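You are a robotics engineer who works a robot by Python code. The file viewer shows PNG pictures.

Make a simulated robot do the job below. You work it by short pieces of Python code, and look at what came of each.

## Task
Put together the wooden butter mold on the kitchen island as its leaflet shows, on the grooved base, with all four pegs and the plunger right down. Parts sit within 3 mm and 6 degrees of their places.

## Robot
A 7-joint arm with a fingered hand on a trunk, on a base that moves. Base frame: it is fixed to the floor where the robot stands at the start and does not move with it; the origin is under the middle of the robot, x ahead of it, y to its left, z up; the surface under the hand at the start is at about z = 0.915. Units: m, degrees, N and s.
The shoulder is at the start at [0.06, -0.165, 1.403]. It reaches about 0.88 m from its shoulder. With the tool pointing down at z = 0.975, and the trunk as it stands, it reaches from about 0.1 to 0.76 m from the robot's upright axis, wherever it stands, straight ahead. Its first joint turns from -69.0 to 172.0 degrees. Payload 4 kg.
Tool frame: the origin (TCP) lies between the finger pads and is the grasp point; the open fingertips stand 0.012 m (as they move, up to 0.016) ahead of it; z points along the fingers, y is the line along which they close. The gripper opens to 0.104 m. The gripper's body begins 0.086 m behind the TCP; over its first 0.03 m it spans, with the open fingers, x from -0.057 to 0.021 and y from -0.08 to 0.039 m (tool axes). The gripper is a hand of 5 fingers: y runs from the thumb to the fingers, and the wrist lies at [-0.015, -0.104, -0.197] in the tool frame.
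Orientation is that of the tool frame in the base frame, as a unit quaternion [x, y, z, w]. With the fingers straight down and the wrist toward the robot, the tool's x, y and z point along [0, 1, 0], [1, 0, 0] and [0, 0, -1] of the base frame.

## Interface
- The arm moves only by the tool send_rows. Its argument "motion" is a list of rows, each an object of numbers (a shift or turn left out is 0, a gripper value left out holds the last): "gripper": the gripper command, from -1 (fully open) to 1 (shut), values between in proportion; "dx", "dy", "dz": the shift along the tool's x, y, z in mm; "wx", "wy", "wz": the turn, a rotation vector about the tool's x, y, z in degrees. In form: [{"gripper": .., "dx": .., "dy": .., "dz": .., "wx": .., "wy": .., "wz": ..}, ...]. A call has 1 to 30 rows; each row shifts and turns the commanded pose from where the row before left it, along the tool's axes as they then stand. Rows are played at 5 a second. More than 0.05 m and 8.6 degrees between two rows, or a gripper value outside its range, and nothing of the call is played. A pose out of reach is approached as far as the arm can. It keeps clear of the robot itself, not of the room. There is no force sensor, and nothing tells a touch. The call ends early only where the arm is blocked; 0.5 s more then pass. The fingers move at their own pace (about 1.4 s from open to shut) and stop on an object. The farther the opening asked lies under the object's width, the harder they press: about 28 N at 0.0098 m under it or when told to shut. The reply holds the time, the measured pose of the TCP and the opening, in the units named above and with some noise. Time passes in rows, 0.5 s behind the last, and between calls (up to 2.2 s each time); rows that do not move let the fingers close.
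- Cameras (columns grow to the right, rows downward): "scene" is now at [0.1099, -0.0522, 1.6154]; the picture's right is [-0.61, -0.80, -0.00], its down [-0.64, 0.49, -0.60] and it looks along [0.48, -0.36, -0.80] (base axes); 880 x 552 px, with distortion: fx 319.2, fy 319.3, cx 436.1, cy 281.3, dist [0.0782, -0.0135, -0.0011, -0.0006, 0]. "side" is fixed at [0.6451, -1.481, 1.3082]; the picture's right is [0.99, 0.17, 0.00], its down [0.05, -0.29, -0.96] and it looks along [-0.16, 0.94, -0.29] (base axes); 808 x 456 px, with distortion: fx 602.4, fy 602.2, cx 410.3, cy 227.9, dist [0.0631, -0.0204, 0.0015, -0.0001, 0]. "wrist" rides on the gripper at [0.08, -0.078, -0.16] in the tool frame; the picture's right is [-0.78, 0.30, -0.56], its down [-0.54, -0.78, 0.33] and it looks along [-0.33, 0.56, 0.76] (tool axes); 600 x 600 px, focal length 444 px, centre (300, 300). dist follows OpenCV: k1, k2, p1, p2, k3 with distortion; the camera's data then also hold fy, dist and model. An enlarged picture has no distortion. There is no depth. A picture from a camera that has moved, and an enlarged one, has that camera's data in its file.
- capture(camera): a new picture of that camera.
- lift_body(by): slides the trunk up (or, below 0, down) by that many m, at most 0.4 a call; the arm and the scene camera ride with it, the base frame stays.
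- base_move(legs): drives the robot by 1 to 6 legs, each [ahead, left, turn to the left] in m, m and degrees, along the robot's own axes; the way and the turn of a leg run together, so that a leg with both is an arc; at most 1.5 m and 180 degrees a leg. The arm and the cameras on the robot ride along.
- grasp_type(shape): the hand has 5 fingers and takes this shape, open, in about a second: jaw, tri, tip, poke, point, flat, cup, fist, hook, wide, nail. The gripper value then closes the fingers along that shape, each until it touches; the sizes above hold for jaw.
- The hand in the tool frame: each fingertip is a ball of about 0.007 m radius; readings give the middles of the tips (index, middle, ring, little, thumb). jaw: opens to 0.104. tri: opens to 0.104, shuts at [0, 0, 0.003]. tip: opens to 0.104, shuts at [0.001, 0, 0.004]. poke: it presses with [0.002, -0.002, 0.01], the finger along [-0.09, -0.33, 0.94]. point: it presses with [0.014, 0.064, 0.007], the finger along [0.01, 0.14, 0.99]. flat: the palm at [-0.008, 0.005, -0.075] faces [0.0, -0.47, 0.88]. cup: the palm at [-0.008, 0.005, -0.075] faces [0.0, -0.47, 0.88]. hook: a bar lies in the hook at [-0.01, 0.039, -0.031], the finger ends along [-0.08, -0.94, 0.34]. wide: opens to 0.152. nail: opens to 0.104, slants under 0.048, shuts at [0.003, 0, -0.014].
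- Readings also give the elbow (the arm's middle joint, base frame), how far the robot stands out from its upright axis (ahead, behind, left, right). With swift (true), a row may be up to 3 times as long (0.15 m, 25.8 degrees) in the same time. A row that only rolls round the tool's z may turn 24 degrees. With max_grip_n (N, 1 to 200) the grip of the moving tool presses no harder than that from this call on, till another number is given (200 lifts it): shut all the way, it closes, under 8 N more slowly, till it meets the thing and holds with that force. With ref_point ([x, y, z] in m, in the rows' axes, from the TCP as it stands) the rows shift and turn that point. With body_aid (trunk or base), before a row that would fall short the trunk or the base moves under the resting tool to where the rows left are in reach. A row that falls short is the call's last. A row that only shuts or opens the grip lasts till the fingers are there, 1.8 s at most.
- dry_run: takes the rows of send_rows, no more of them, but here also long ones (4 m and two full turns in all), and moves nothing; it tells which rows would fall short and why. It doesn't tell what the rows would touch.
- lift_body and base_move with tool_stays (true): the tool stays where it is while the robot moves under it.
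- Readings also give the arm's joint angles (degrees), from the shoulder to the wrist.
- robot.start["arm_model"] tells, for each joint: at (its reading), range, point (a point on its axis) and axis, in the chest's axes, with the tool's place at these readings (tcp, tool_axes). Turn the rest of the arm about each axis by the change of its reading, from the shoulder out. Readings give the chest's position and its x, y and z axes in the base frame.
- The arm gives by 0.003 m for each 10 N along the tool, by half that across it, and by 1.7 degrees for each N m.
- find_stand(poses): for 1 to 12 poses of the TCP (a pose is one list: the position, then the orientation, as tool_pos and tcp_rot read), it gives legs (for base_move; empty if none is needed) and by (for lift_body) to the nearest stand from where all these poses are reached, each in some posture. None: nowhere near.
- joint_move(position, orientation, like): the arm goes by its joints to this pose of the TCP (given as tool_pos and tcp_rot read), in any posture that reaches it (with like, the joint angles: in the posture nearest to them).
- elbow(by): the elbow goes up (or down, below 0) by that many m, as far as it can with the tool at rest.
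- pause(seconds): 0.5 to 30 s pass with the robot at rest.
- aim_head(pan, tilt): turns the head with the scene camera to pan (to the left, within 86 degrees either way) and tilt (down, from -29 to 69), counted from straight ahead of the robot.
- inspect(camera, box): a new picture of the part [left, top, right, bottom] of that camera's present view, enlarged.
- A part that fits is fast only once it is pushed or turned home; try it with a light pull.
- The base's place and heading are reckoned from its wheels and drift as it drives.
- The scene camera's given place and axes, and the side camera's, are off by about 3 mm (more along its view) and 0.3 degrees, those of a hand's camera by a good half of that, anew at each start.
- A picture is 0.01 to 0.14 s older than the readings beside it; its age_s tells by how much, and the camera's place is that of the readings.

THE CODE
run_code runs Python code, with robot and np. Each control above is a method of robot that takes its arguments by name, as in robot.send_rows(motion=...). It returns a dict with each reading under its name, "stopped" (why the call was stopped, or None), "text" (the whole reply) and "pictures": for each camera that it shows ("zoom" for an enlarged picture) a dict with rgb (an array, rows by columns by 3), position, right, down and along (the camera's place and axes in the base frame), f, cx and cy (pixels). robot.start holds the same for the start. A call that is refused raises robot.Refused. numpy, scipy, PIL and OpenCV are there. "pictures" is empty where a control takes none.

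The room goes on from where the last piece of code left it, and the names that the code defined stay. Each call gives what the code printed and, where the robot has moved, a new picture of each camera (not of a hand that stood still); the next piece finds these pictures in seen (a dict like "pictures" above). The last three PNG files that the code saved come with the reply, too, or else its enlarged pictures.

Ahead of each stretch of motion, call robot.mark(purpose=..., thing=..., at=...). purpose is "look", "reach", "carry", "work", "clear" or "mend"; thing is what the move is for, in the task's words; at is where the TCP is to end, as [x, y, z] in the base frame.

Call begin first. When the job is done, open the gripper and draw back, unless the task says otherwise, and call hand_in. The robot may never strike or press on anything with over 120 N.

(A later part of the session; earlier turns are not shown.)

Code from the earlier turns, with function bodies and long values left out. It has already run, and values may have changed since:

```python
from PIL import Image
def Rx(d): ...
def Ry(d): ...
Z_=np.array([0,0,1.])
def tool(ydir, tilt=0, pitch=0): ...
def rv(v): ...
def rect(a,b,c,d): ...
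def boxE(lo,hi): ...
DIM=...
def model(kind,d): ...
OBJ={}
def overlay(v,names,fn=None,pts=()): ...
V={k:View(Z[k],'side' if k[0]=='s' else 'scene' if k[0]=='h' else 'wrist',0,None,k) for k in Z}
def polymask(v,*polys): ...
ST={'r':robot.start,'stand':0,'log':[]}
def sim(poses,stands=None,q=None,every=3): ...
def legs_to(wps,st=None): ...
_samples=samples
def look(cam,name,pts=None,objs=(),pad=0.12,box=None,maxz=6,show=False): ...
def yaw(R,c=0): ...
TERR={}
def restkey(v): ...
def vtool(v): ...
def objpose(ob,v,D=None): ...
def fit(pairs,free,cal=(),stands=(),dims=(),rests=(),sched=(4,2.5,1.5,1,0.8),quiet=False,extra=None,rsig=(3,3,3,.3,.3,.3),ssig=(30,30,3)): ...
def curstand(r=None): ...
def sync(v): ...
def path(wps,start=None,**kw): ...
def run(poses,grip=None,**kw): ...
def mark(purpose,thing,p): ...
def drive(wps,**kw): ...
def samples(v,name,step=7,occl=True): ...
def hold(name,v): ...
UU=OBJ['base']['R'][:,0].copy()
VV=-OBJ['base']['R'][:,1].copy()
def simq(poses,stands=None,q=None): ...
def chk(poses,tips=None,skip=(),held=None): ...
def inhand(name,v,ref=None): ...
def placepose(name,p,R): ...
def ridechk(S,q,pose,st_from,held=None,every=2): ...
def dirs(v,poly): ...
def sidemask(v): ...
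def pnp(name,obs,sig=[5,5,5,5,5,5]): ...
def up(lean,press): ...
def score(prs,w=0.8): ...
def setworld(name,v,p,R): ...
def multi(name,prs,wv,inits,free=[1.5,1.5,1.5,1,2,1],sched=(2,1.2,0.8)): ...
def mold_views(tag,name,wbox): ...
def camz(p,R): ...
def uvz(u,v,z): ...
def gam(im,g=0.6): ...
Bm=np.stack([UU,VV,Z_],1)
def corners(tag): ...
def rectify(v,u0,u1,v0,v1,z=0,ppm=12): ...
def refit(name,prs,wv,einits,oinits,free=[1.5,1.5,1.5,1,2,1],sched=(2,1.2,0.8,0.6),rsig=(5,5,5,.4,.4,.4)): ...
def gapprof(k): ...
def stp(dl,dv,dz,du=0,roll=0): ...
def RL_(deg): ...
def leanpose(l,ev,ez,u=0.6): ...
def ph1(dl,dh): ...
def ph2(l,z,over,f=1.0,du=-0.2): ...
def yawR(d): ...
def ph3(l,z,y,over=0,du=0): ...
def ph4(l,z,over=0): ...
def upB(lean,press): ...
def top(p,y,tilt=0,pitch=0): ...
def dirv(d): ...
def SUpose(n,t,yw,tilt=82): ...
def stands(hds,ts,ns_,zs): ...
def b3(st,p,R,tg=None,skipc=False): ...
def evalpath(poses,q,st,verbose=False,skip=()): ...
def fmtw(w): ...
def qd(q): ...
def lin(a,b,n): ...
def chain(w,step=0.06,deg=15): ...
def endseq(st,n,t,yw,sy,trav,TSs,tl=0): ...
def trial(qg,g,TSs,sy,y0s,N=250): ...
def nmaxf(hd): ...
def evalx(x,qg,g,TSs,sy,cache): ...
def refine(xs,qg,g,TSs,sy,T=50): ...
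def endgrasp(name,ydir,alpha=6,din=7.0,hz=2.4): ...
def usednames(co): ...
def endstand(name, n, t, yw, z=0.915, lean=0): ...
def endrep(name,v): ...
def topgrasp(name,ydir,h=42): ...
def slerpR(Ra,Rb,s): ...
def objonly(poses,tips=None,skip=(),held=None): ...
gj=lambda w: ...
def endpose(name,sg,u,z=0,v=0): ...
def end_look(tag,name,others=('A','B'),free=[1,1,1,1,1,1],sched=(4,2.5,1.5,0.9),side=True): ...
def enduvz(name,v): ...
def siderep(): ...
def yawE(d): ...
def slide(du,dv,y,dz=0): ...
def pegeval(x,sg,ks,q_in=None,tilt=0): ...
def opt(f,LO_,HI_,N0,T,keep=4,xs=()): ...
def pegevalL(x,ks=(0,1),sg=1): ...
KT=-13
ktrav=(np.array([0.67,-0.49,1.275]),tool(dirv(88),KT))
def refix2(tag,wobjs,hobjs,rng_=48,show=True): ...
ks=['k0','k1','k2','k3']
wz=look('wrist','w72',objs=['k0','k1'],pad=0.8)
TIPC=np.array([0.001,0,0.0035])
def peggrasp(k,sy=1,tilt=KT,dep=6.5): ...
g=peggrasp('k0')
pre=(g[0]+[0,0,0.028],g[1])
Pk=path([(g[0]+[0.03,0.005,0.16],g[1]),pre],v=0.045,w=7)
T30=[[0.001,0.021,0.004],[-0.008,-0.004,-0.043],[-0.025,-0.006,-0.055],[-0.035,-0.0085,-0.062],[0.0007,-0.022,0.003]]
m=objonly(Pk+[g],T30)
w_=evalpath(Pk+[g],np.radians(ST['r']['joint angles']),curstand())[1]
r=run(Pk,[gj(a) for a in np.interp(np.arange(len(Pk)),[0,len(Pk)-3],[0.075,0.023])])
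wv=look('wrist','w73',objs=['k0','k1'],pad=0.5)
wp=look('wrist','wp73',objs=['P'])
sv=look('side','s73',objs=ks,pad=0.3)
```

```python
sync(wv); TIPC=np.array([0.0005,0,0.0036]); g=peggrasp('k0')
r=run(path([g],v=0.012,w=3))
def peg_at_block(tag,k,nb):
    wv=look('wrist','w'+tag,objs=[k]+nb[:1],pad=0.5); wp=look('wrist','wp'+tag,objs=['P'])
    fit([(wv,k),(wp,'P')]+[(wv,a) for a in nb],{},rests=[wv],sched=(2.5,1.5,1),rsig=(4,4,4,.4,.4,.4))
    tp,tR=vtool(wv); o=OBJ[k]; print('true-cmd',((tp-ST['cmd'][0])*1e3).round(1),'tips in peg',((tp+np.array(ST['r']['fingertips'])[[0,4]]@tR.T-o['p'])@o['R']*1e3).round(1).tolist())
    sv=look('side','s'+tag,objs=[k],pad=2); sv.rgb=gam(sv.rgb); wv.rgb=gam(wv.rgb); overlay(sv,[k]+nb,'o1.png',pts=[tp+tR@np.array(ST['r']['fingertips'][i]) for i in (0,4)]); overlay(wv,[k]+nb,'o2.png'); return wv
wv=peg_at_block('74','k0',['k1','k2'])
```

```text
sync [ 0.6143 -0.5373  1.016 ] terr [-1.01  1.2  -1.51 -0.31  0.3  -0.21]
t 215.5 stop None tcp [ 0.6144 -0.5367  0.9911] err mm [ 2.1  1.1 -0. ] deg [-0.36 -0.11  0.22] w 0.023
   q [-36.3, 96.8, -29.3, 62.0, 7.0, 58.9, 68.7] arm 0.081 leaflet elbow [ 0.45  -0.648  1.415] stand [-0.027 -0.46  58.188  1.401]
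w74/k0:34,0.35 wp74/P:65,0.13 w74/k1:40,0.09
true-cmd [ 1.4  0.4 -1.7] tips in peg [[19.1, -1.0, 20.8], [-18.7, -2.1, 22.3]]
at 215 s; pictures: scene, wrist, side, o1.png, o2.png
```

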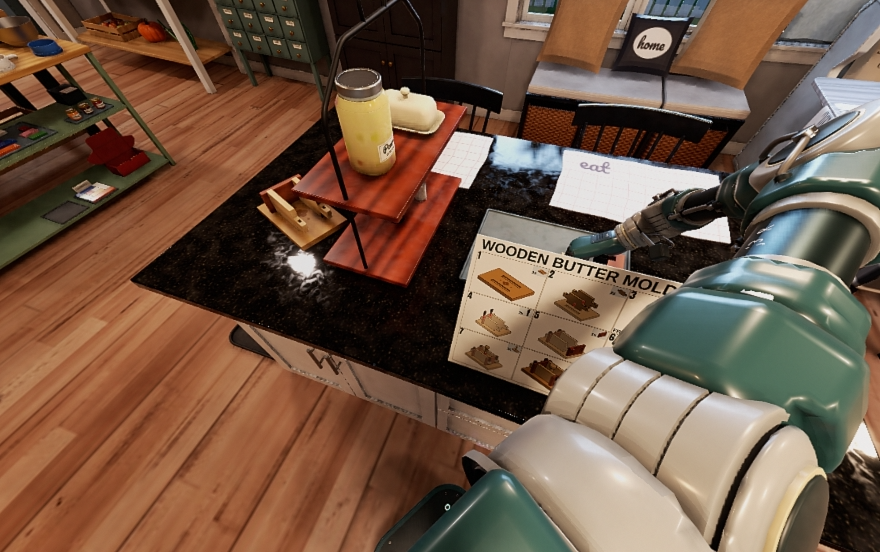

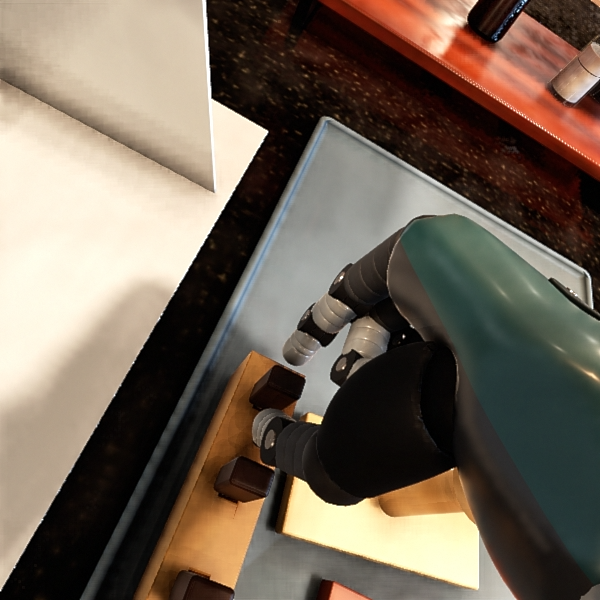

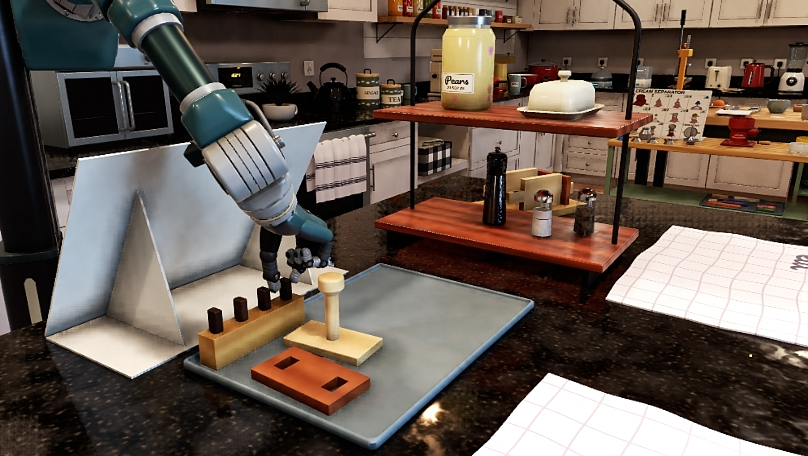

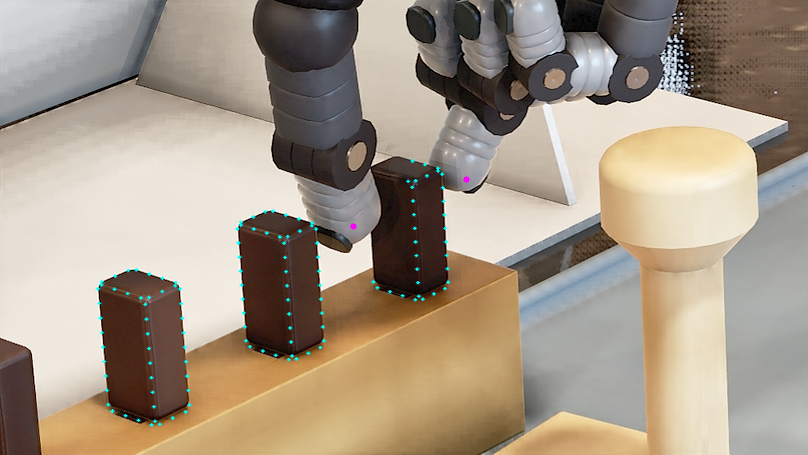

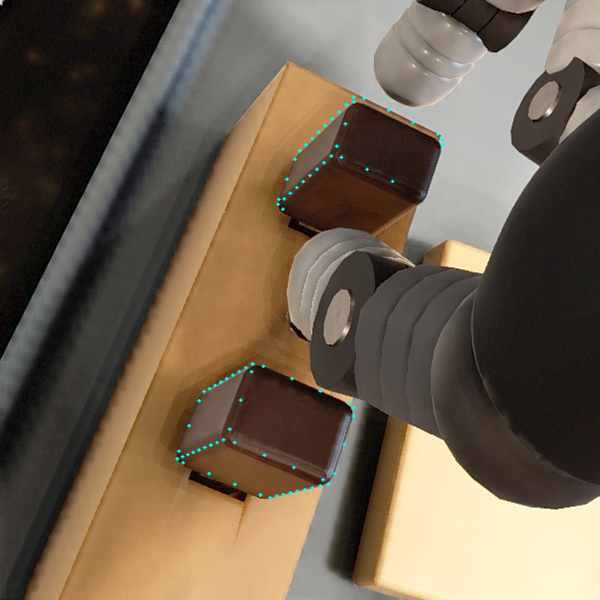

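```python
p,R=ST['cmd']; p1=p+[-0.0008,0,0.001]
r=run([(p1,R),(p1,R)],[gj(0.014),1.0],max_grip_n=18)
wv=look('wrist','w75',objs=['k0','k1'],pad=0.5); wp=look('wrist','wp75',objs=['P'])
fit([(wv,'k0'),(wp,'P'),(wv,'k1'),(wv,'k2')],{'k0':[1,1,0.3,2,2,2]},rests=[wv],sched=(2,1.3,0.9),rsig=(4,4,4,.4,.4,.4))
hold('k0',wv); ref=OBJ['k0']['R'].copy(); inhand('k0',wv,ref)
mark('carry','peg',p1+[0,0,0.045])
r=run(path([(p1+[0,0,0.046],R)],v=0.012))
tp=ST['cmd'][0]
sv=look('side','s76',pts=[tp+[0,0,0.02],tp-[0,0,0.07]],pad=0.2); Image.fromarray(gam(sv.rgb)).save('o1.png')
wv=look('wrist','w76',pts=[tp+[0,0,0.01],tp-[0,0,0.07]],pad=0.8); Image.fromarray(gam(wv.rgb)).save('o2.png')
```

```text
t 216.7 stop None tcp [ 0.613  -0.5383  0.9919] err mm [ 1.5 -0.5 -0.2] deg [-0.3  -0.09  0.23] w 0.0083
   q [-36.0, 97.3, -30.2, 62.4, 8.0, 58.8, 68.1] arm 0.082 leaflet elbow [ 0.45  -0.647  1.418] stand [-0.027 -0.46  58.188  1.401]
w75/k0:14,0.14 wp75/P:69,0.10 w75/k1:40,0.20
k0 p [-4.6 -0.3 27.2] rel rot [0. 0. 0.] tips in part [[10.1, 0.1, 23.3], [-2.0, -22.7, 73.4], [-9.5, -1.0, 24.6]]
t 218.3 stop None tcp [ 0.6122 -0.5376  1.0404] err mm [0.7 0.2 2.3] deg [0.16 0.14 0.26] w 0.0075
   q [-32.0, 107.3, -44.0, 67.9, 22.3, 61.8, 62.0] arm 0.107 leaflet elbow [ 0.455 -0.62   1.47 ] stand [-0.027 -0.46  58.188  1.403]
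at 218 s; pictures: scene, wrist, side, o1.png, o2.png
```

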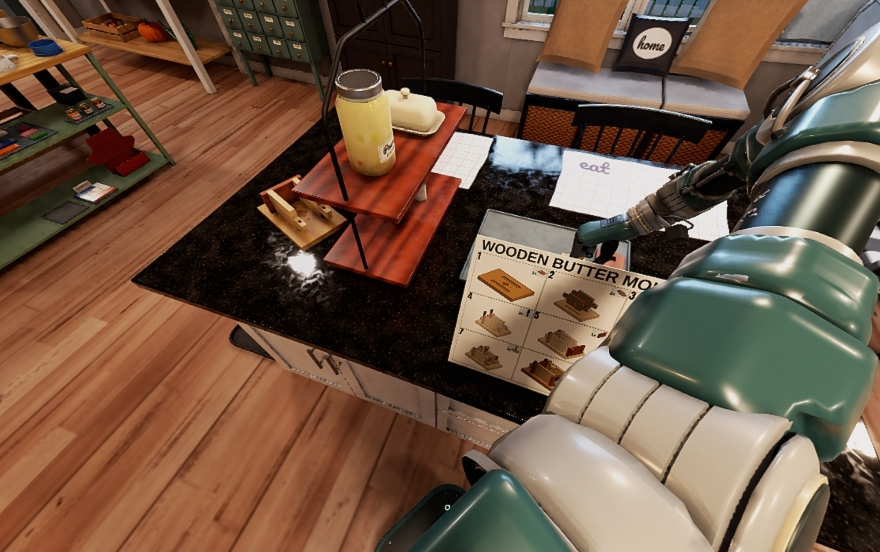

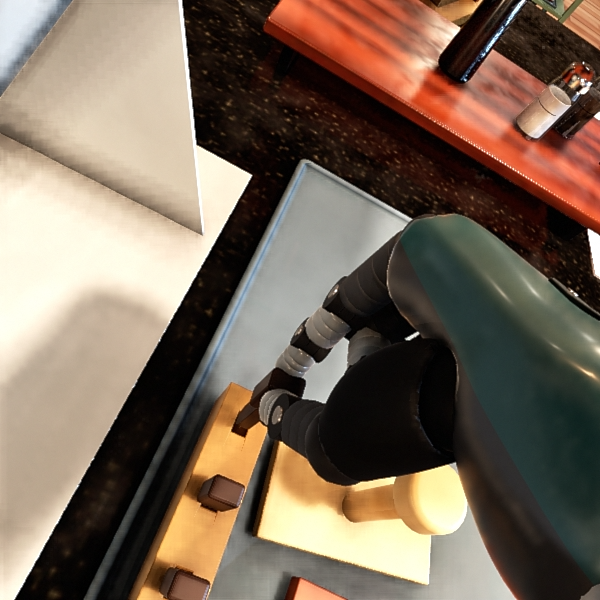

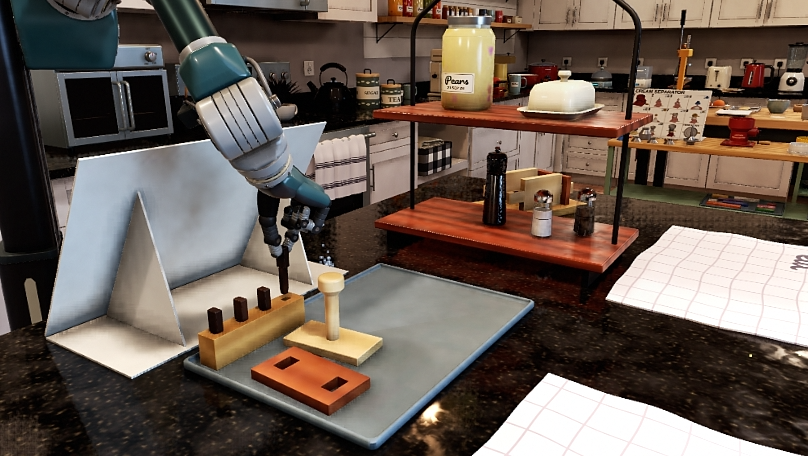

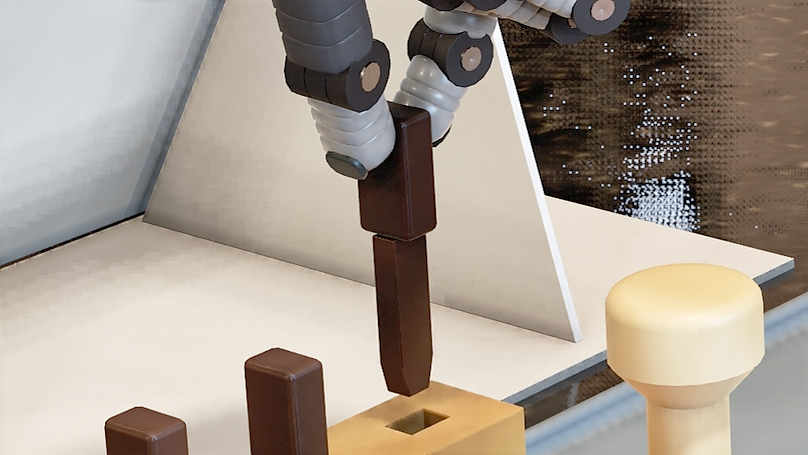

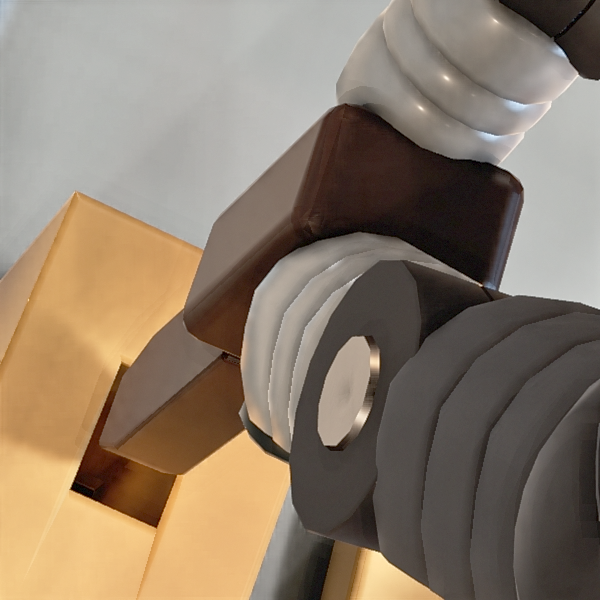

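```python
_model0=model
def model(kind,d):
    if kind!='pegfull': return _model0(kind,d)
    lo,hi=[-d['kX'],-d['kY'],0],[d['kX'],d['kY'],d['kH']]; E=boxE(lo,hi); z1=-(d['nL']-d['nT'])
    for sx in (-1,1):
        for sy in (-1,1): E+=[([sx*d['nX'],sy*d['nY'],-0.5],[sx*d['nX'],sy*d['nY'],z1]),([sx*d['nX'],sy*d['nY'],z1],[sx*d['tX'],sy*d['tYY'],-d['nL']])]
    E+=rect([-d['tX'],-d['tYY'],-d['nL']],[d['tX'],-d['tYY'],-d['nL']],[d['tX'],d['tYY'],-d['nL']],[-d['tX'],d['tYY'],-d['nL']])
    Bx=[(lo,hi),([-d['nX'],-d['nY'],z1],[d['nX'],d['nY'],0]),([-d['tX'],-d['tYY'],-d['nL']],[d['tX'],d['tYY'],0])]
    return np.array(E,float)/1000,np.array(Bx,float)/1000
DIM.update(nX=5.0,nY=3.6,nL=39.5,nT=9,tX=3.2,tYY=3.4); OBJ['k0']['kind']='pegfull'
sv=look('side','s77',pts=[tp-[0,0,0.03],tp-[0,0,0.07]],pad=0.2); wv=V['w76']; wp=look('wrist','wp77',objs=['P']); wk=look('wrist','wk77',objs=['k1','k2'],pad=0.4); s2=V['s76']
fit([(wp,'P'),(wk,'k1'),(wk,'k2')],{},rests=[wv],sched=(3,2,1),rsig=(4,4,4,.4,.4,.4))
prs=[(wv,'k0'),(sv,'k0'),(s2,'k0'),(wp,'P'),(wk,'k1'),(wk,'k2')]
print(fit(prs,{'k0':[1,1,1,2,2,2]},rests=[wv],dims=['nX','nY','nL','nT','tX','tYY'],sched=(2,1.3,0.9,0.6)).round(2)); inhand('k0',wv,ref)
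print({k:round(float(DIM[k]),2) for k in ('nX','nY','nL','nT','tX','tYY')})
for v,f in ((sv,'o1.png'),(wv,'o2.png')):
    im=v.rgb; v.rgb=gam(im); overlay(v,['k0'],f); v.rgb=im
```

```text
wp77/P:106,0.09 wk77/k1:38,0.16 wk77/k2:31,0.32
w76/k0:37,0.11 s77/k0:67,0.06 s76/k0:67,0.06 wp77/P:102,0.09 wk77/k1:32,0.16 wk77/k2:28,0.17
[0.3  0.3  0.74 0.57 0.38 1.34 0.24 0.22 0.45 1.34 0.45 0.39 0.31 0.25 0.77 0.16 0.16 0.09]
k0 p [-4.8 -0.5 27.5] rel rot [ 1.69  0.46 -1.  ] tips in part [[9.7, 0.2, 23.8], [-3.4, -23.1, 83.0], [-9.9, -0.5, 24.6]]
{'nX': 5.22, 'nY': 3.4, 'nL': 39.73, 'nT': 8.84, 'tX': 3.53, 'tYY': 3.61}
at 218 s; pictures: o1.png, o2.png
```

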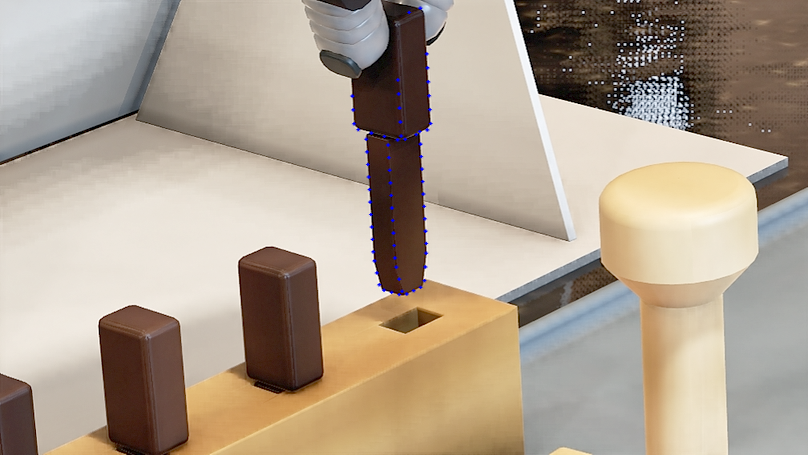

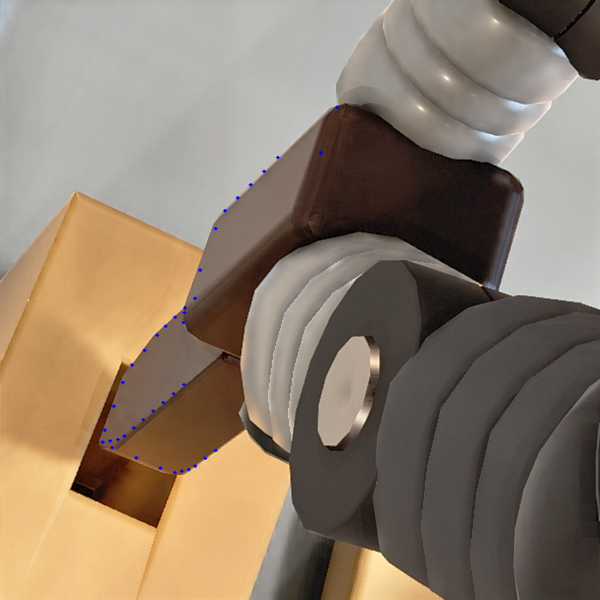

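```python
sync(wv); p0,R0_=ST['cmd']; st0=curstand(); q0=np.radians(ST['r']['joint angles'])
Pl=path([(p0+[0.028,0.005,0.10],R0_),ktrav],v=0.045,w=7); qT=simq(Pl); chk(Pl,held='k0')
KMS=(-0.005,0.40,58,1.403); FW=[(-0.35,-0.27,58),(-0.35,0.18,58),KMS[:3]]; L,S=legs_to(FW); start=ridechk(S,qT,ktrav,st0,held='k0',every=3); print(L,start[0])
def holepos(sg,sv_):
    o=OBJ['A' if sv_>0 else 'B']; X=o['R'][:,0]*np.sign(o['R'][:,0]@UU); Zc=o['R'][:,2]*np.sign(o['R'][2,2]); return o['p']+sg*X*(DIM['h0']+DIM['h1'])/2e3+Zc*0.013,X
def pegpose(k,sg,sv_,h,du=0,dv=0):
    # the peg upright, its tip h mm over the mouth of the hole
    o=OBJ[k]; H,X=holepos(sg,sv_); X=X*[1,1,0]/np.linalg.norm(X[:2]); X=X*np.sign(o['R'][1,0])*(1 if sg>0 else -1)
    R=np.stack([X,np.cross(Z_,X),Z_],1); return placepose(k,H+(du*UU+dv*VV)/1e3+[0,0,(h+DIM['nL'])/1e3],R)
pre=pegpose('k0',1,1,6,du=0.8); Pm=path([(pre[0]+[0,0,0.07]+0.008*UU,pre[1]),pre],start=start,v=0.045); sim(Pm+[pegpose('k0',1,1,-34)],KMS,qT,every=3); print(pre[1].round(2))
```

```text
sync [ 0.6111 -0.538   1.0408] terr [-2.04  0.87 -1.05 -0.22  0.27 -0.25]
0:block27 1:k142 2:P59 3:P82 4:P114 5:leaflet149 6:leaflet156 7:leaflet160
arm leaflet280 leaflet237 leaflet222 leaflet239 frame191 frame82 frame53 frame71 jar127 jar181
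0:leaflet128 1:leaflet97 2:leaflet66 3:leaflet39 4:leaflet23 5:leaflet33 6:leaflet60 7:leaflet88 8:leaflet117 9:leaflet145 10:leaflet154 11:frame141 12:frame105 13:frame76 14:frame64 15:frame65 16:frame54 17:frame46 18:frame49 19:frame67 20:frame61 21:frame67 22:frame85 23:frame106 24:jar123 25:jar136 26:jar154 27:jar177 28:B200 29:E1207
foot 0.326
[[-0.0096, 0.3748, -0.19], [0.3816, 0.2385, 0.0], [0.3694, -0.176, 0.0]] [0.6916 0.3677 1.275 ]
0 [0.695 0.363 1.264] [-24 128 -53  61  30  81  80] e0.000 arm 0.225 jar hand 0.222 jar [0.45 0.29 1.58]
3 [0.711 0.336 1.172] [-26 120 -54  64  36  65  82] e0.000 arm 0.160 jar hand 0.156 jar [0.46 0.27 1.54]
6 [0.711 0.321 1.069] [-36 107 -41  58  32  58  80] e0.000 arm 0.079 shelfU hand 0.075 shelfU [0.48 0.24 1.46]
8 [0.709 0.32  1.016] [-52  96 -14  52  17  55  84] e0.000 arm 0.059 shelfU hand 0.055 shelfU [0.47 0.22 1.41]
[[-0.89  0.41 -0.2 ]
 [ 0.4   0.91  0.1 ]
 [ 0.23  0.01 -0.97]]
at 218 s; pictures: none, as the robot has not moved
```

```python
W76=V['w76']; full=look('wrist','wf77')
def camdirs(v,poly): return np.array([v.R.T@(X-v.o) for X in dirs(v,poly)])@(np.eye(3))
def tooldirs(v,poly):
    tp,tR=v.tool; return np.array([tR.T@(X-v.o) for X in dirs(v,poly)])
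TIPM=[tooldirs(W76,[(234,410),(237,348),(250,286),(282,249),(329,230),(382,227),(433,249),(492,282),(600,294),(600,600),(414,600),(380,556),(289,535),(284,469),(255,460)]),
      tooldirs(W76,[(330,97),(339,57),(384,0),(600,0),(600,81),(559,96),(525,155),(501,171),(437,161),(396,131),(347,109)]),
      tooldirs(full,[(300,402),(326,398),(345,366),(345,345),(390,300),(385,255),(403,219),(450,211),(600,300),(600,600),(526,598),(457,474),(350,489),(315,482),(296,455),(285,440)]),
      tooldirs(full,[(285,352),(292,322),(322,302),(327,283),(393,229),(410,222),(400,334),(352,339),(322,366),(305,372)])]
def tipmask(v):
    tp,tR=v.tool; polymask(v,*[v.pr(v.o+D_@tR.T,v.o,v.R) for D_ in TIPM]); v.nocaps=True; return v
_samplesH=samples
def samples(v,name,step=7,occl=True):
    if getattr(v,'nocaps',False): return _samples(v,name,step,occl)
    return _samplesH(v,name,step,occl)
ktrav=(np.array([0.67,-0.49,1.30]),tool(dirv(88),KT))
Pl=path([(p0+[0.028,0.005,0.10],R0_),ktrav],v=0.045,w=7); qT=simq(Pl); print(qd(qT))
KMS=(-0.005,0.41,58,1.403); FW=[(-0.37,-0.27,58),(-0.37,0.18,58),KMS[:3]]; L,S=legs_to(FW); start=ridechk(S,qT,ktrav,st0,held='k0',every=3)
mark('carry','peg',pre[0])
r=run(Pl); r=drive(FW)
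wv=refix2('78',['E1','A','B','base'],['base','E1','B'])
```

```text
[-23 130 -53  59  30  86  81]
arm leaflet300 leaflet259 leaflet247 leaflet270 frame205 frame106 frame83 frame89 frame143 frame197
0:leaflet134 1:leaflet103 2:leaflet75 3:leaflet55 4:leaflet48 5:leaflet60 6:leaflet85 7:leaflet115 8:leaflet144 9:leaflet175 10:leaflet183 11:frame153 12:frame119 13:frame94 14:frame84 15:frame85 16:frame79 17:frame76 18:frame79 19:frame93 20:frame83 21:frame85 22:frame99 23:frame119 24:frame139 25:frame151 26:frame170 27:frame193 28:frame216 29:E1233
foot 0.326
t 221.0 stop None tcp [ 0.6675 -0.4874  1.2968] err mm [-2.5  2.6 -3.2] deg [ 0.14 -0.22 -0.05] w 0.0075
   q [-20.6, 131.0, -52.9, 61.1, 27.7, 83.6, 81.3] arm 0.315 leaflet elbow [ 0.417 -0.565  1.595] stand [-0.027 -0.46  58.188  1.402]
legs [[-0.0202, 0.3918, -0.19], [0.3816, 0.2385, 0.0], [0.3885, -0.1877, 0.0]]
t 229.3 stop None tcp [0.6948 0.3794 1.3005] err mm [0. 0. 0.] deg [0. 0. 0.] w 0.0071
   q [-21.0, 131.3, -53.3, 61.3, 28.4, 83.6, 80.8] arm 0.242 frame elbow [0.441 0.301 1.596] stand [-0.002  0.404 58.088  1.402]
w78/E1:82,0.22 w78/A:54,0.45 w78/B:79,0.30 w78/base:134,0.07 h78/base:69,0.04 h78/E1:72,0.25 h78/B:53,0.28
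sync [0.6945 0.3718 1.2973] terr [ 0.18 -1.11 -3.18 -0.05  0.1   0.  ]
drift change [-0.19  1.24 -0.64] [-0.002  0.406 57.45   1.402]
at 229 s; pictures: scene, wrist, side, o1.png, o2.png
```

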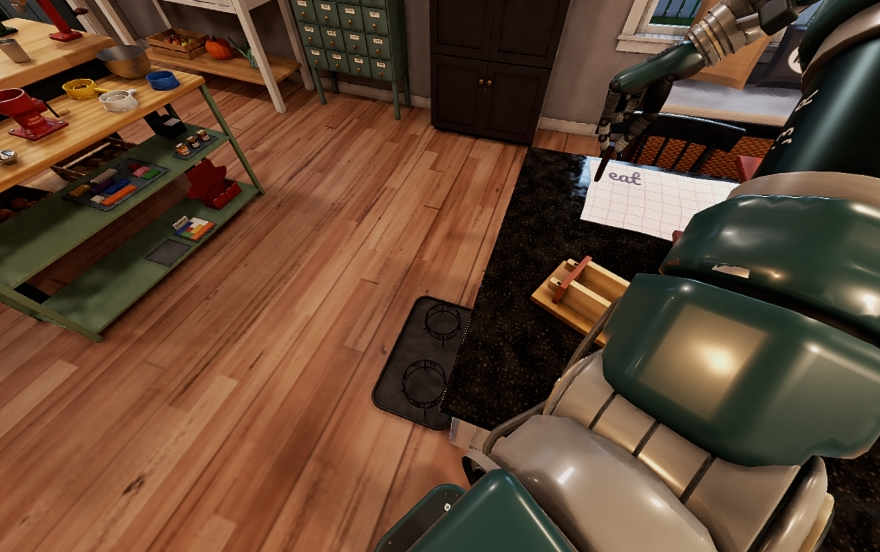

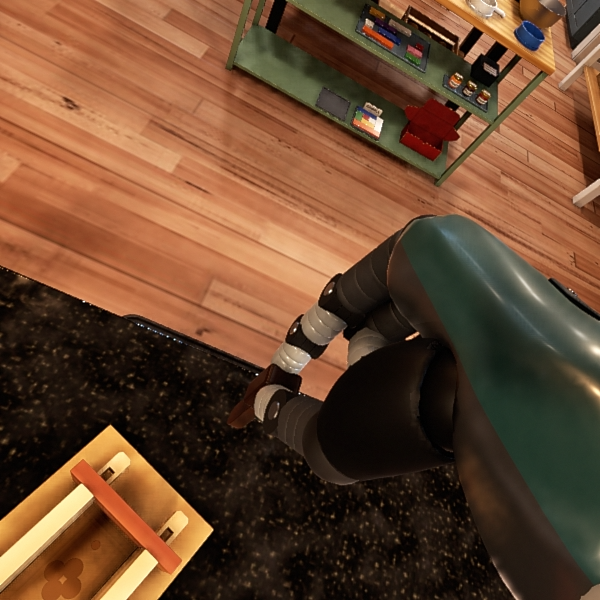

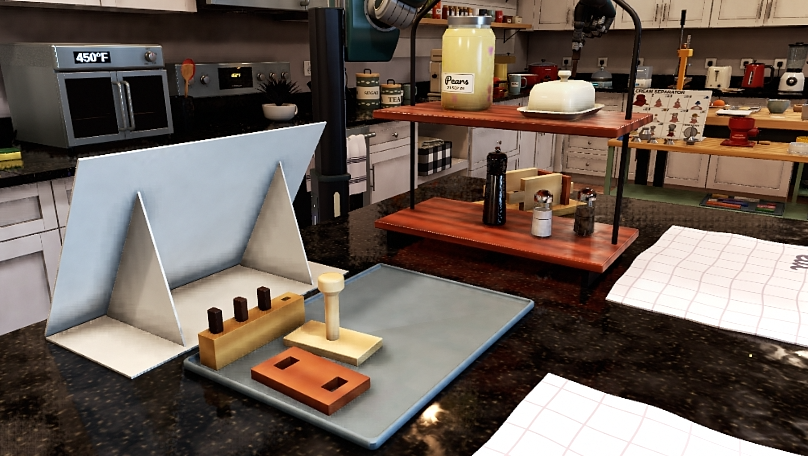

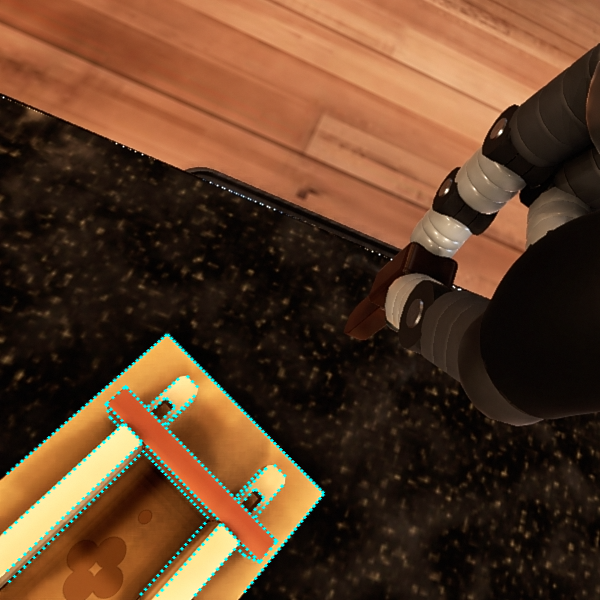

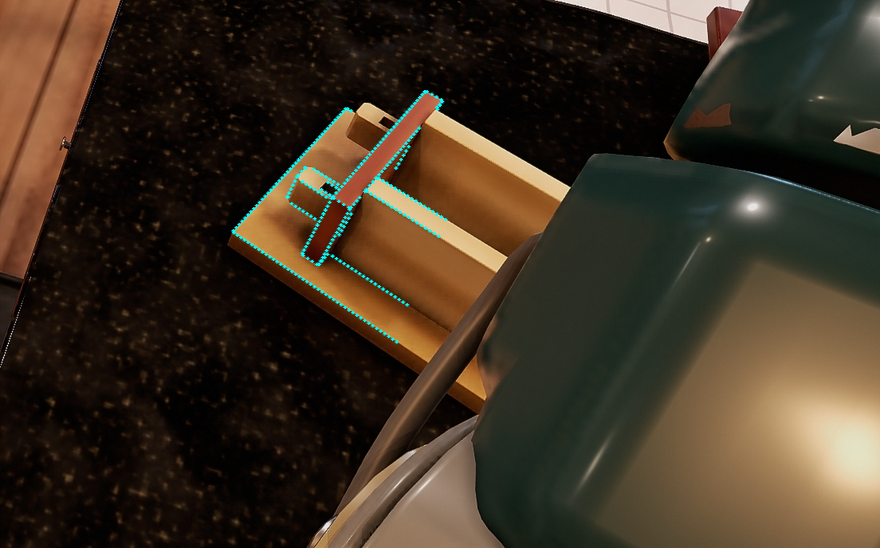

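```python
def pegrep(k,v,sg=None,sv_=None):
    p,R=objpose(OBJ[k],v); tip=p-R[:,2]*DIM['nL']/1e3
    if sg is None: print(k,'axis',R[:,2].round(3)); return
    H,X=holepos(sg,sv_); d=(tip-H)@Bm*1e3; a=np.degrees(np.arcsin(R[:,2]@Bm)); yw=np.degrees(np.arcsin((R[:,0]*np.sign(R[:,0]@X))@np.cross(Z_,X)))
    print(k,'tip-hole (u,v,z)',d.round(2),'top leans u %.1f v %.1f'%(a[0],a[1]),'yaw %.1f'%yw); return d
def peg_inhand(k,tag,cams=('scene','side')):
    wv=tipmask(look('wrist','w'+tag,objs=[k],pad=0.4)); vs=[look(c,c[:2]+tag,objs=[k],pad=0.5) for c in cams]
    fit([(wv,k)],{k:[1,1,1,3,3,3]},sched=(2,1.3,0.8,0.5)); inhand(k,wv,ref)
    for v in [wv]+vs:
        im=v.rgb; v.rgb=gam(im); overlay(v,[k],v.name+'.png'); v.rgb=im
    return wv
w_=peg_inhand('k0','79')
```

```text
w79/k0:26,0.18
k0 p [-5.2 -0.9 27.5] rel rot [ 2.99 -3.53 -1.29] tips in part [[10.5, 0.7, 25.1], [-5.0, -28.5, 81.3], [-9.7, 1.0, 26.0]]
at 229 s; pictures: w79.png, sc79.png, si79.png
```

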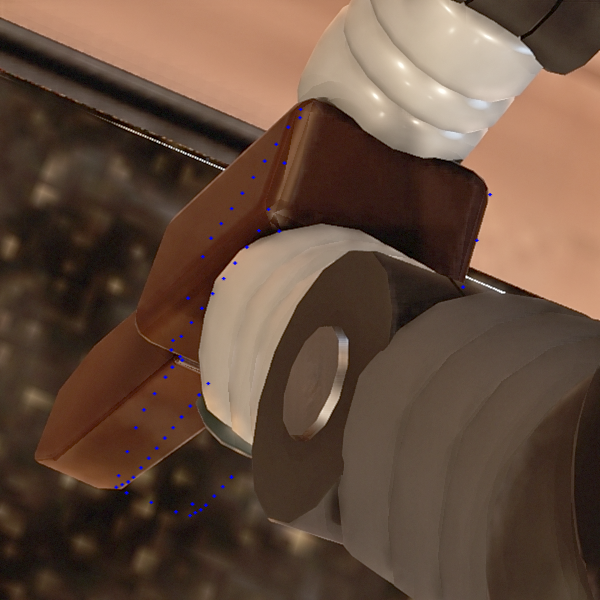

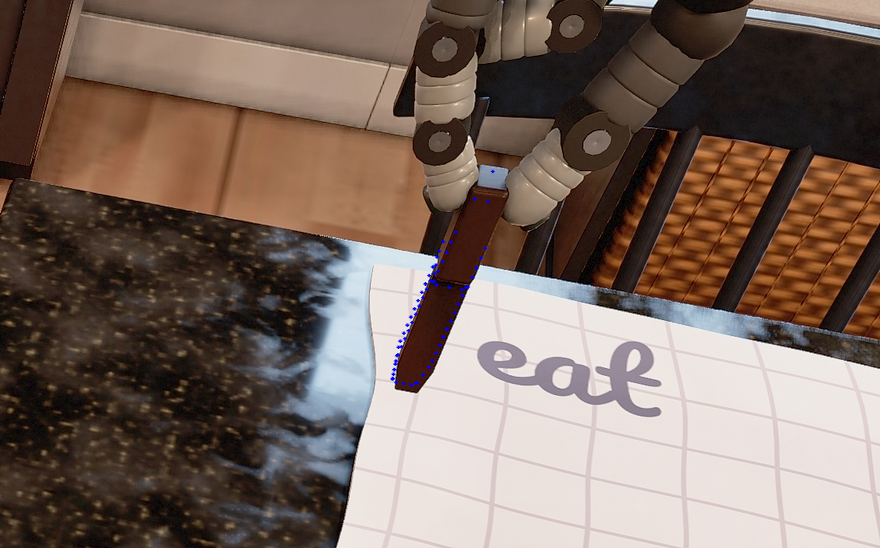

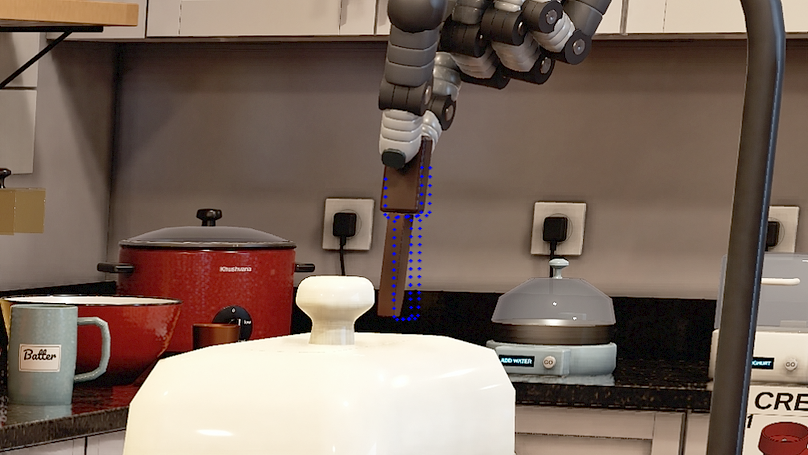

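```python
def pegfit(k,prs,wv,scan=(-6,-3,0,3,6),scanx=(0,),free=[1,1,1,2,2,2],sched=(1.6,1.0,0.6),rests=True,scoreprs=None):
    o=OBJ[k];p0,R0=o['p'].copy(),o['R'].copy();key=restkey(wv);e0=TERR[key].copy();res=[]
    for a in scan:
      for b in scanx:
        Rr=Ry(a)@Rx(b); o['p']=TIPC+Rr@(p0-TIPC);o['R']=Rr@R0;TERR[key]=e0.copy()
        fit(prs,{k:free},rests=[wv] if rests else [],sched=sched,quiet=True,rsig=(4,4,4,.4,.4,.4)); res.append((score([q for q in prs if q[1]==k]),o['p'].copy(),o['R'].copy(),TERR[key].copy()))
    b=max(res,key=lambda a:a[0]); o['p'],o['R'],TERR[key]=b[1:]; print('scores',[round(float(a[0]),2) for a in res])
def gov(v,names,fn=None):
    im=v.rgb; v.rgb=gam(im); overlay(v,names,fn or v.name+'.png'); v.rgb=im
OBJ['k0']['p']=np.array([-4.8,-0.5,27.5])/1e3; OBJ['k0']['R']=rv(np.radians([1.69,0.46,-1.0]))@ref
pegfit('k0',[(V['w79'],'k0'),(V['sc79'],'k0'),(V['si79'],'k0')],V['w79'],scan=(0,2,4,6,8)); inhand('k0',V['w79'],ref); print(TERR[restkey(wv)].round(2))
for k in ('w79','sc79','si79'): gov(V[k],['k0'])
```

```text
scores [0.2, 0.48, 0.55, 0.55, 0.3]
k0 p [-1.9 -1.1 28.3] rel rot [ 3.85  3.14 -1.77] tips in part [[10.3, 0.1, 25.1], [-6.2, -22.2, 84.2], [-9.9, 0.8, 25.8]]
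[ 0.95 -1.11 -1.75 -0.02 -0.01  0.01]
at 229 s; pictures: w79.png, sc79.png, si79.png
```

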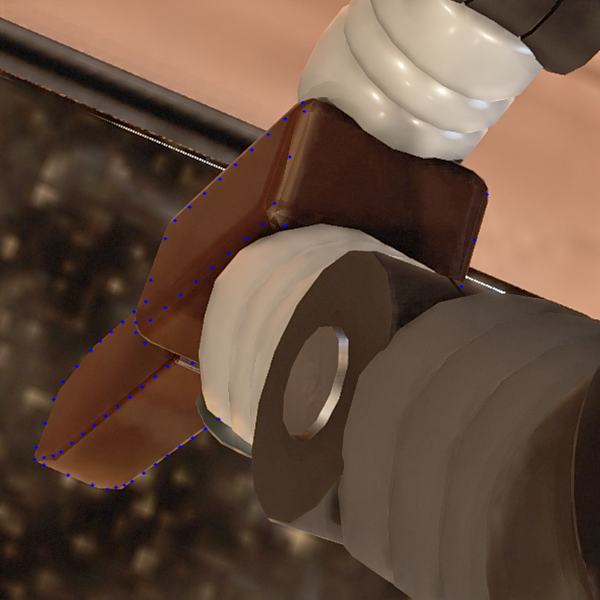

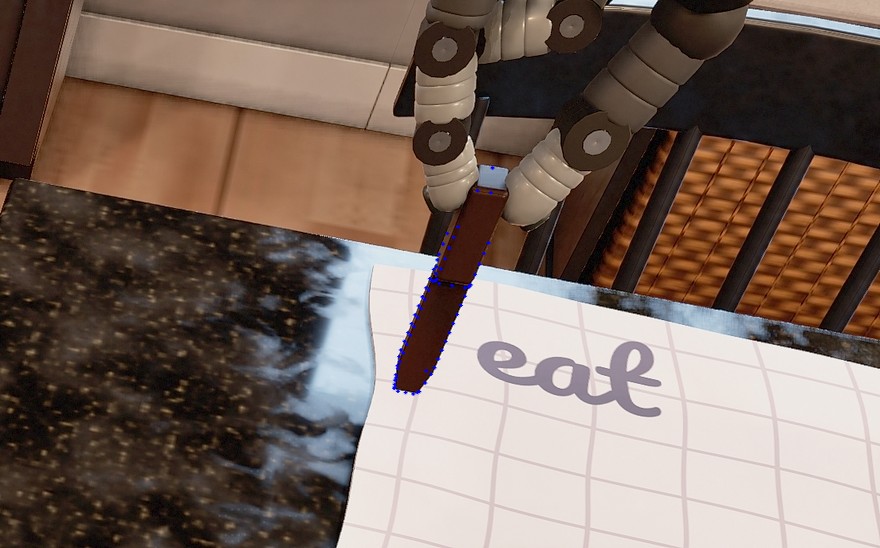

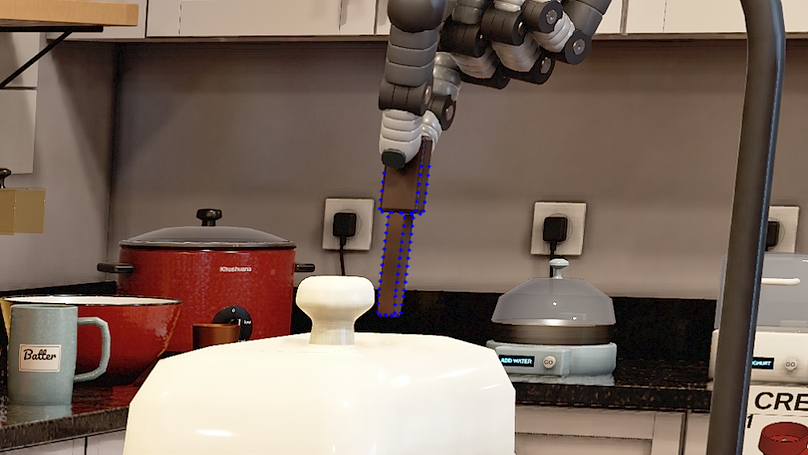

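```python
sync(V['w79']); pre=pegpose('k0',1,1,7,du=2.0)
Pm=path([(pre[0]+[0,0,0.06]+0.008*UU,pre[1]),pre],v=0.04); w_=evalpath(Pm+[pegpose('k0',1,1,-34)],np.radians(ST['r']['joint angles']),curstand()); print(fmtw(w_[1]),qd(w_[0])); objonly(Pm,held='k0')
assert w_[1]['e']<0.001 and w_[1]['hand']>0.03
r=run(Pm,max_grip_n=12)
def peg_look(tag,k,sg,sv_,scan=(-3,0,3),others=('A','B','E1'),first=False,side=True):
    H,_=holepos(sg,sv_)
    wv=tipmask(look('wrist','w'+tag,objs=[k],pts=[H+sg*0.025*UU],pad=0.3)); wb=look('wrist','wb'+tag,box=[0,200,400,600]); hv=look('scene','h'+tag,objs=['base',k]); vs=[wb,hv]
    if side: vs.append(sidemask(look('side','s'+tag,objs=[k,'base'])))
    prs=[(v,o) for v in vs+[wv] for o in ('base',*others)]
    fit(prs,{},rests=[wv],stands=[ST['stand']],sched=(4,2.5,1.5,0.9) if first else (2,1.3,0.8),ssig=(1,1,0.1),rsig=(4,4,4,.4,.4,.4),quiet=True)
    pegfit(k,[(v,k) for v in [wv]+vs[1:]],wv,scan=scan,rests=False)
    d=pegrep(k,wv,sg,sv_); inhand(k,wv,ref); print('true-cmd (uvz)',((vtool(wv)[0]-ST['cmd'][0])@Bm*1e3).round(2),'terr',TERR[restkey(wv)].round(2))
    for v in [wv]+vs[1:]: gov(v,[k,'base',*others])
    return wv,d
wv,d=peg_look('80','k0',1,1,first=True)
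```

```text
sync [0.6953 0.3718 1.2988] terr [ 0.95 -1.11 -1.75 -0.02 -0.01  0.01]
e 0.000 arm 0.056 jm 17.740 selfc 0.223 hand 0.052 [-35  97 -32  57  22  51  79]
A215 A184 A145 A107 E169 E130 E17 E14
t 231.8 stop None tcp [0.712  0.3183 1.055 ] err mm [ 0.3 -2.2 -2. ] deg [-0.27  0.15 -0.19] w 0.0074
   q [-24.7, 106.0, -49.2, 63.7, 32.4, 52.1, 75.4] arm 0.070 shelfU elbow [0.472 0.226 1.467] stand [-0.002  0.406 57.45   1.4  ]
scores [0.51, 0.52, 0.12]
k0 tip-hole (u,v,z) [-1.05  3.06  6.77] top leans u 2.3 v -0.4 yaw -1.2
k0 p [-3.3 -1.4 27.6] rel rot [ 5.61  2.65 -0.37] tips in part [[10.8, -0.4, 24.7], [-8.3, -21.4, 83.4], [-10.3, -1.6, 25.3]]
true-cmd (uvz) [-0.93  1.29 -0.64] terr [ 1.51 -0.3  -0.37  0.06 -0.02  0.07]
at 232 s; pictures: scene, wrist, side, w80.png, h80.png, s80.png
```

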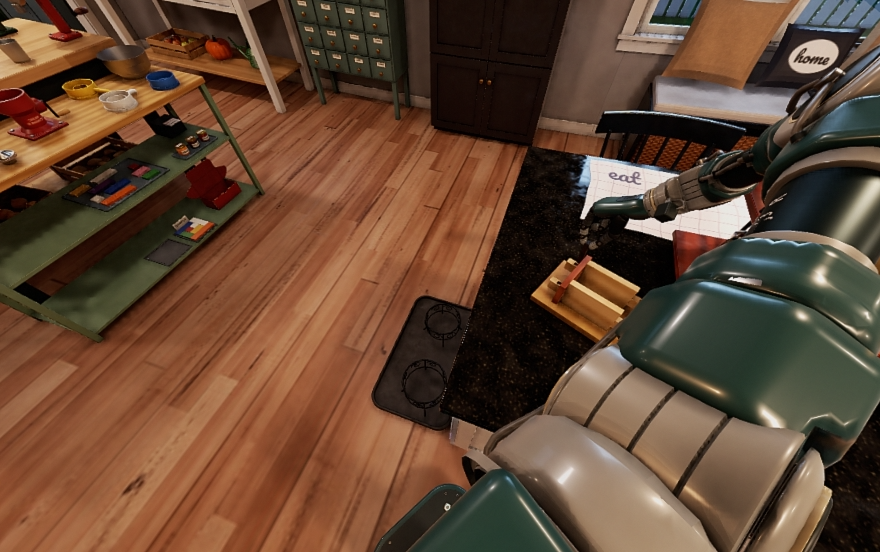

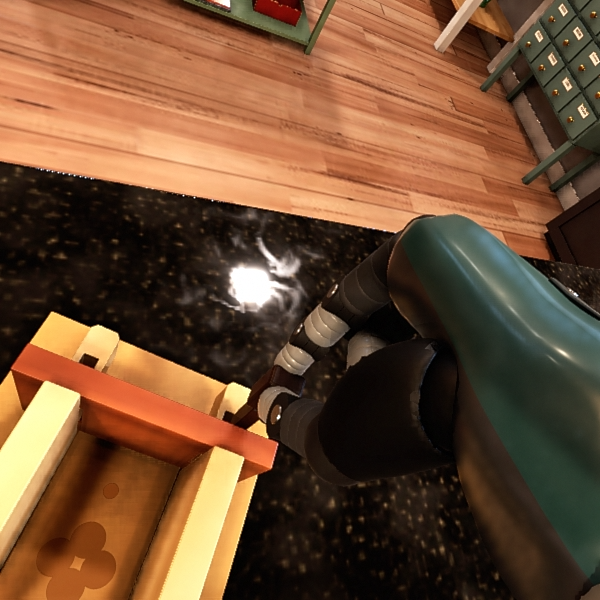

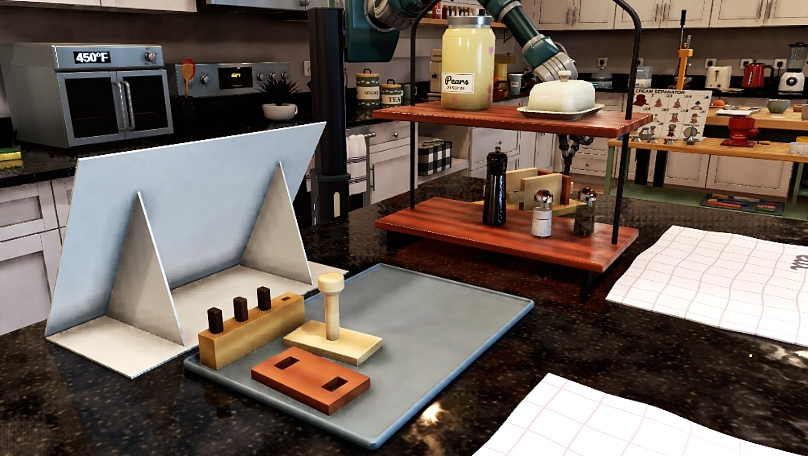

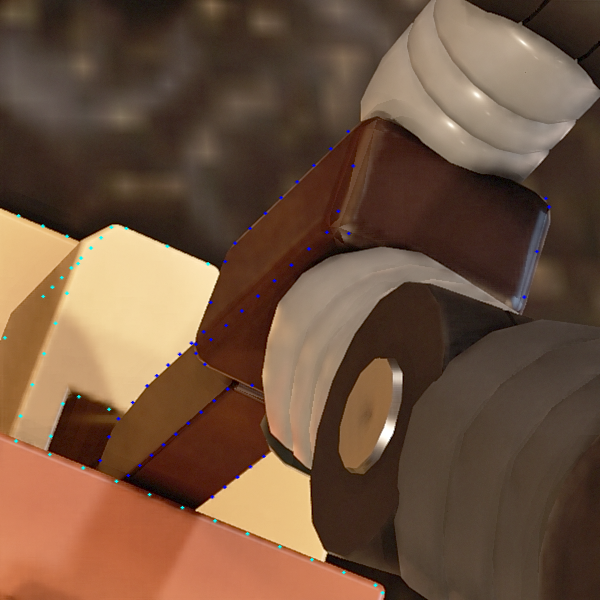

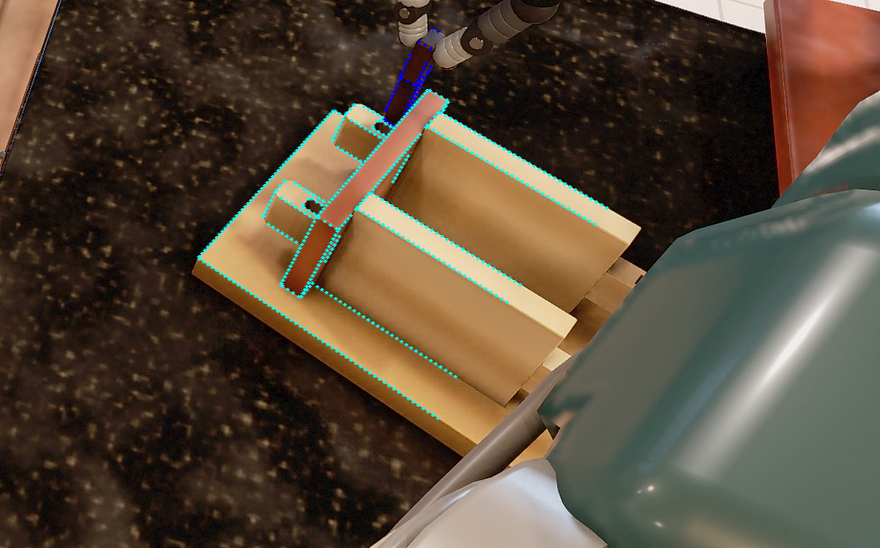

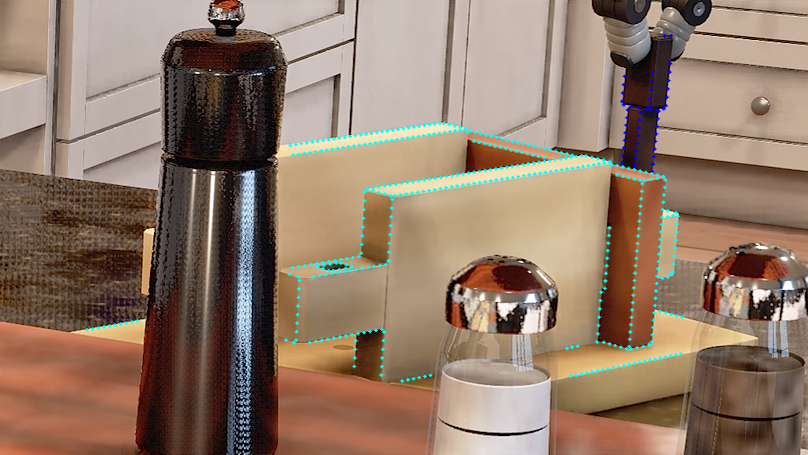

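```python
def pegcorr(k,wv,sg,sv_,h,du=0,dv=0,gain=1.0):
    # move the command by what separates the measured tool pose from the wanted one
    tp,tR=vtool(wv); pw,Rw=pegpose(k,sg,sv_,h,du,dv); pc,Rc=ST['cmd']; dR=Rw@tR.T
    return pc+(pw-tp),dR@Rc
a=pegcorr('k0',wv,1,1,2.0,du=0.3); r=run(path([a],v=0.004,w=1.2))
wv,d=peg_look('81','k0',1,1,scan=(-1.5,0,1.5))
```

```text
t 232.9 stop None tcp [0.7097 0.3201 1.0523] err mm [ 0.9 -0.2  0.1] deg [-0.01  0.05 -0.28] w 0.0078
   q [-23.4, 104.4, -50.2, 62.9, 33.5, 54.0, 72.9] arm 0.059 shelfU elbow [0.471 0.221 1.459] stand [-0.002  0.406 57.431  1.4  ]
scores [0.5, 0.49, 0.5]
k0 tip-hole (u,v,z) [ 0.86 -0.99  3.16] top leans u 0.1 v 0.4 yaw 0.1
k0 p [-3.3 -1.5 27.8] rel rot [ 5.93  2.96 -0.45] tips in part [[10.0, 0.6, 25.5], [-8.8, -20.9, 83.7], [-10.4, -1.4, 25.5]]
true-cmd (uvz) [-0.38  0.63  0.72] terr [ 0.54 -1.55 -1.07  0.01  0.09  0.08]
at 233 s; pictures: scene, wrist, side, w81.png, h81.png, s81.png
```

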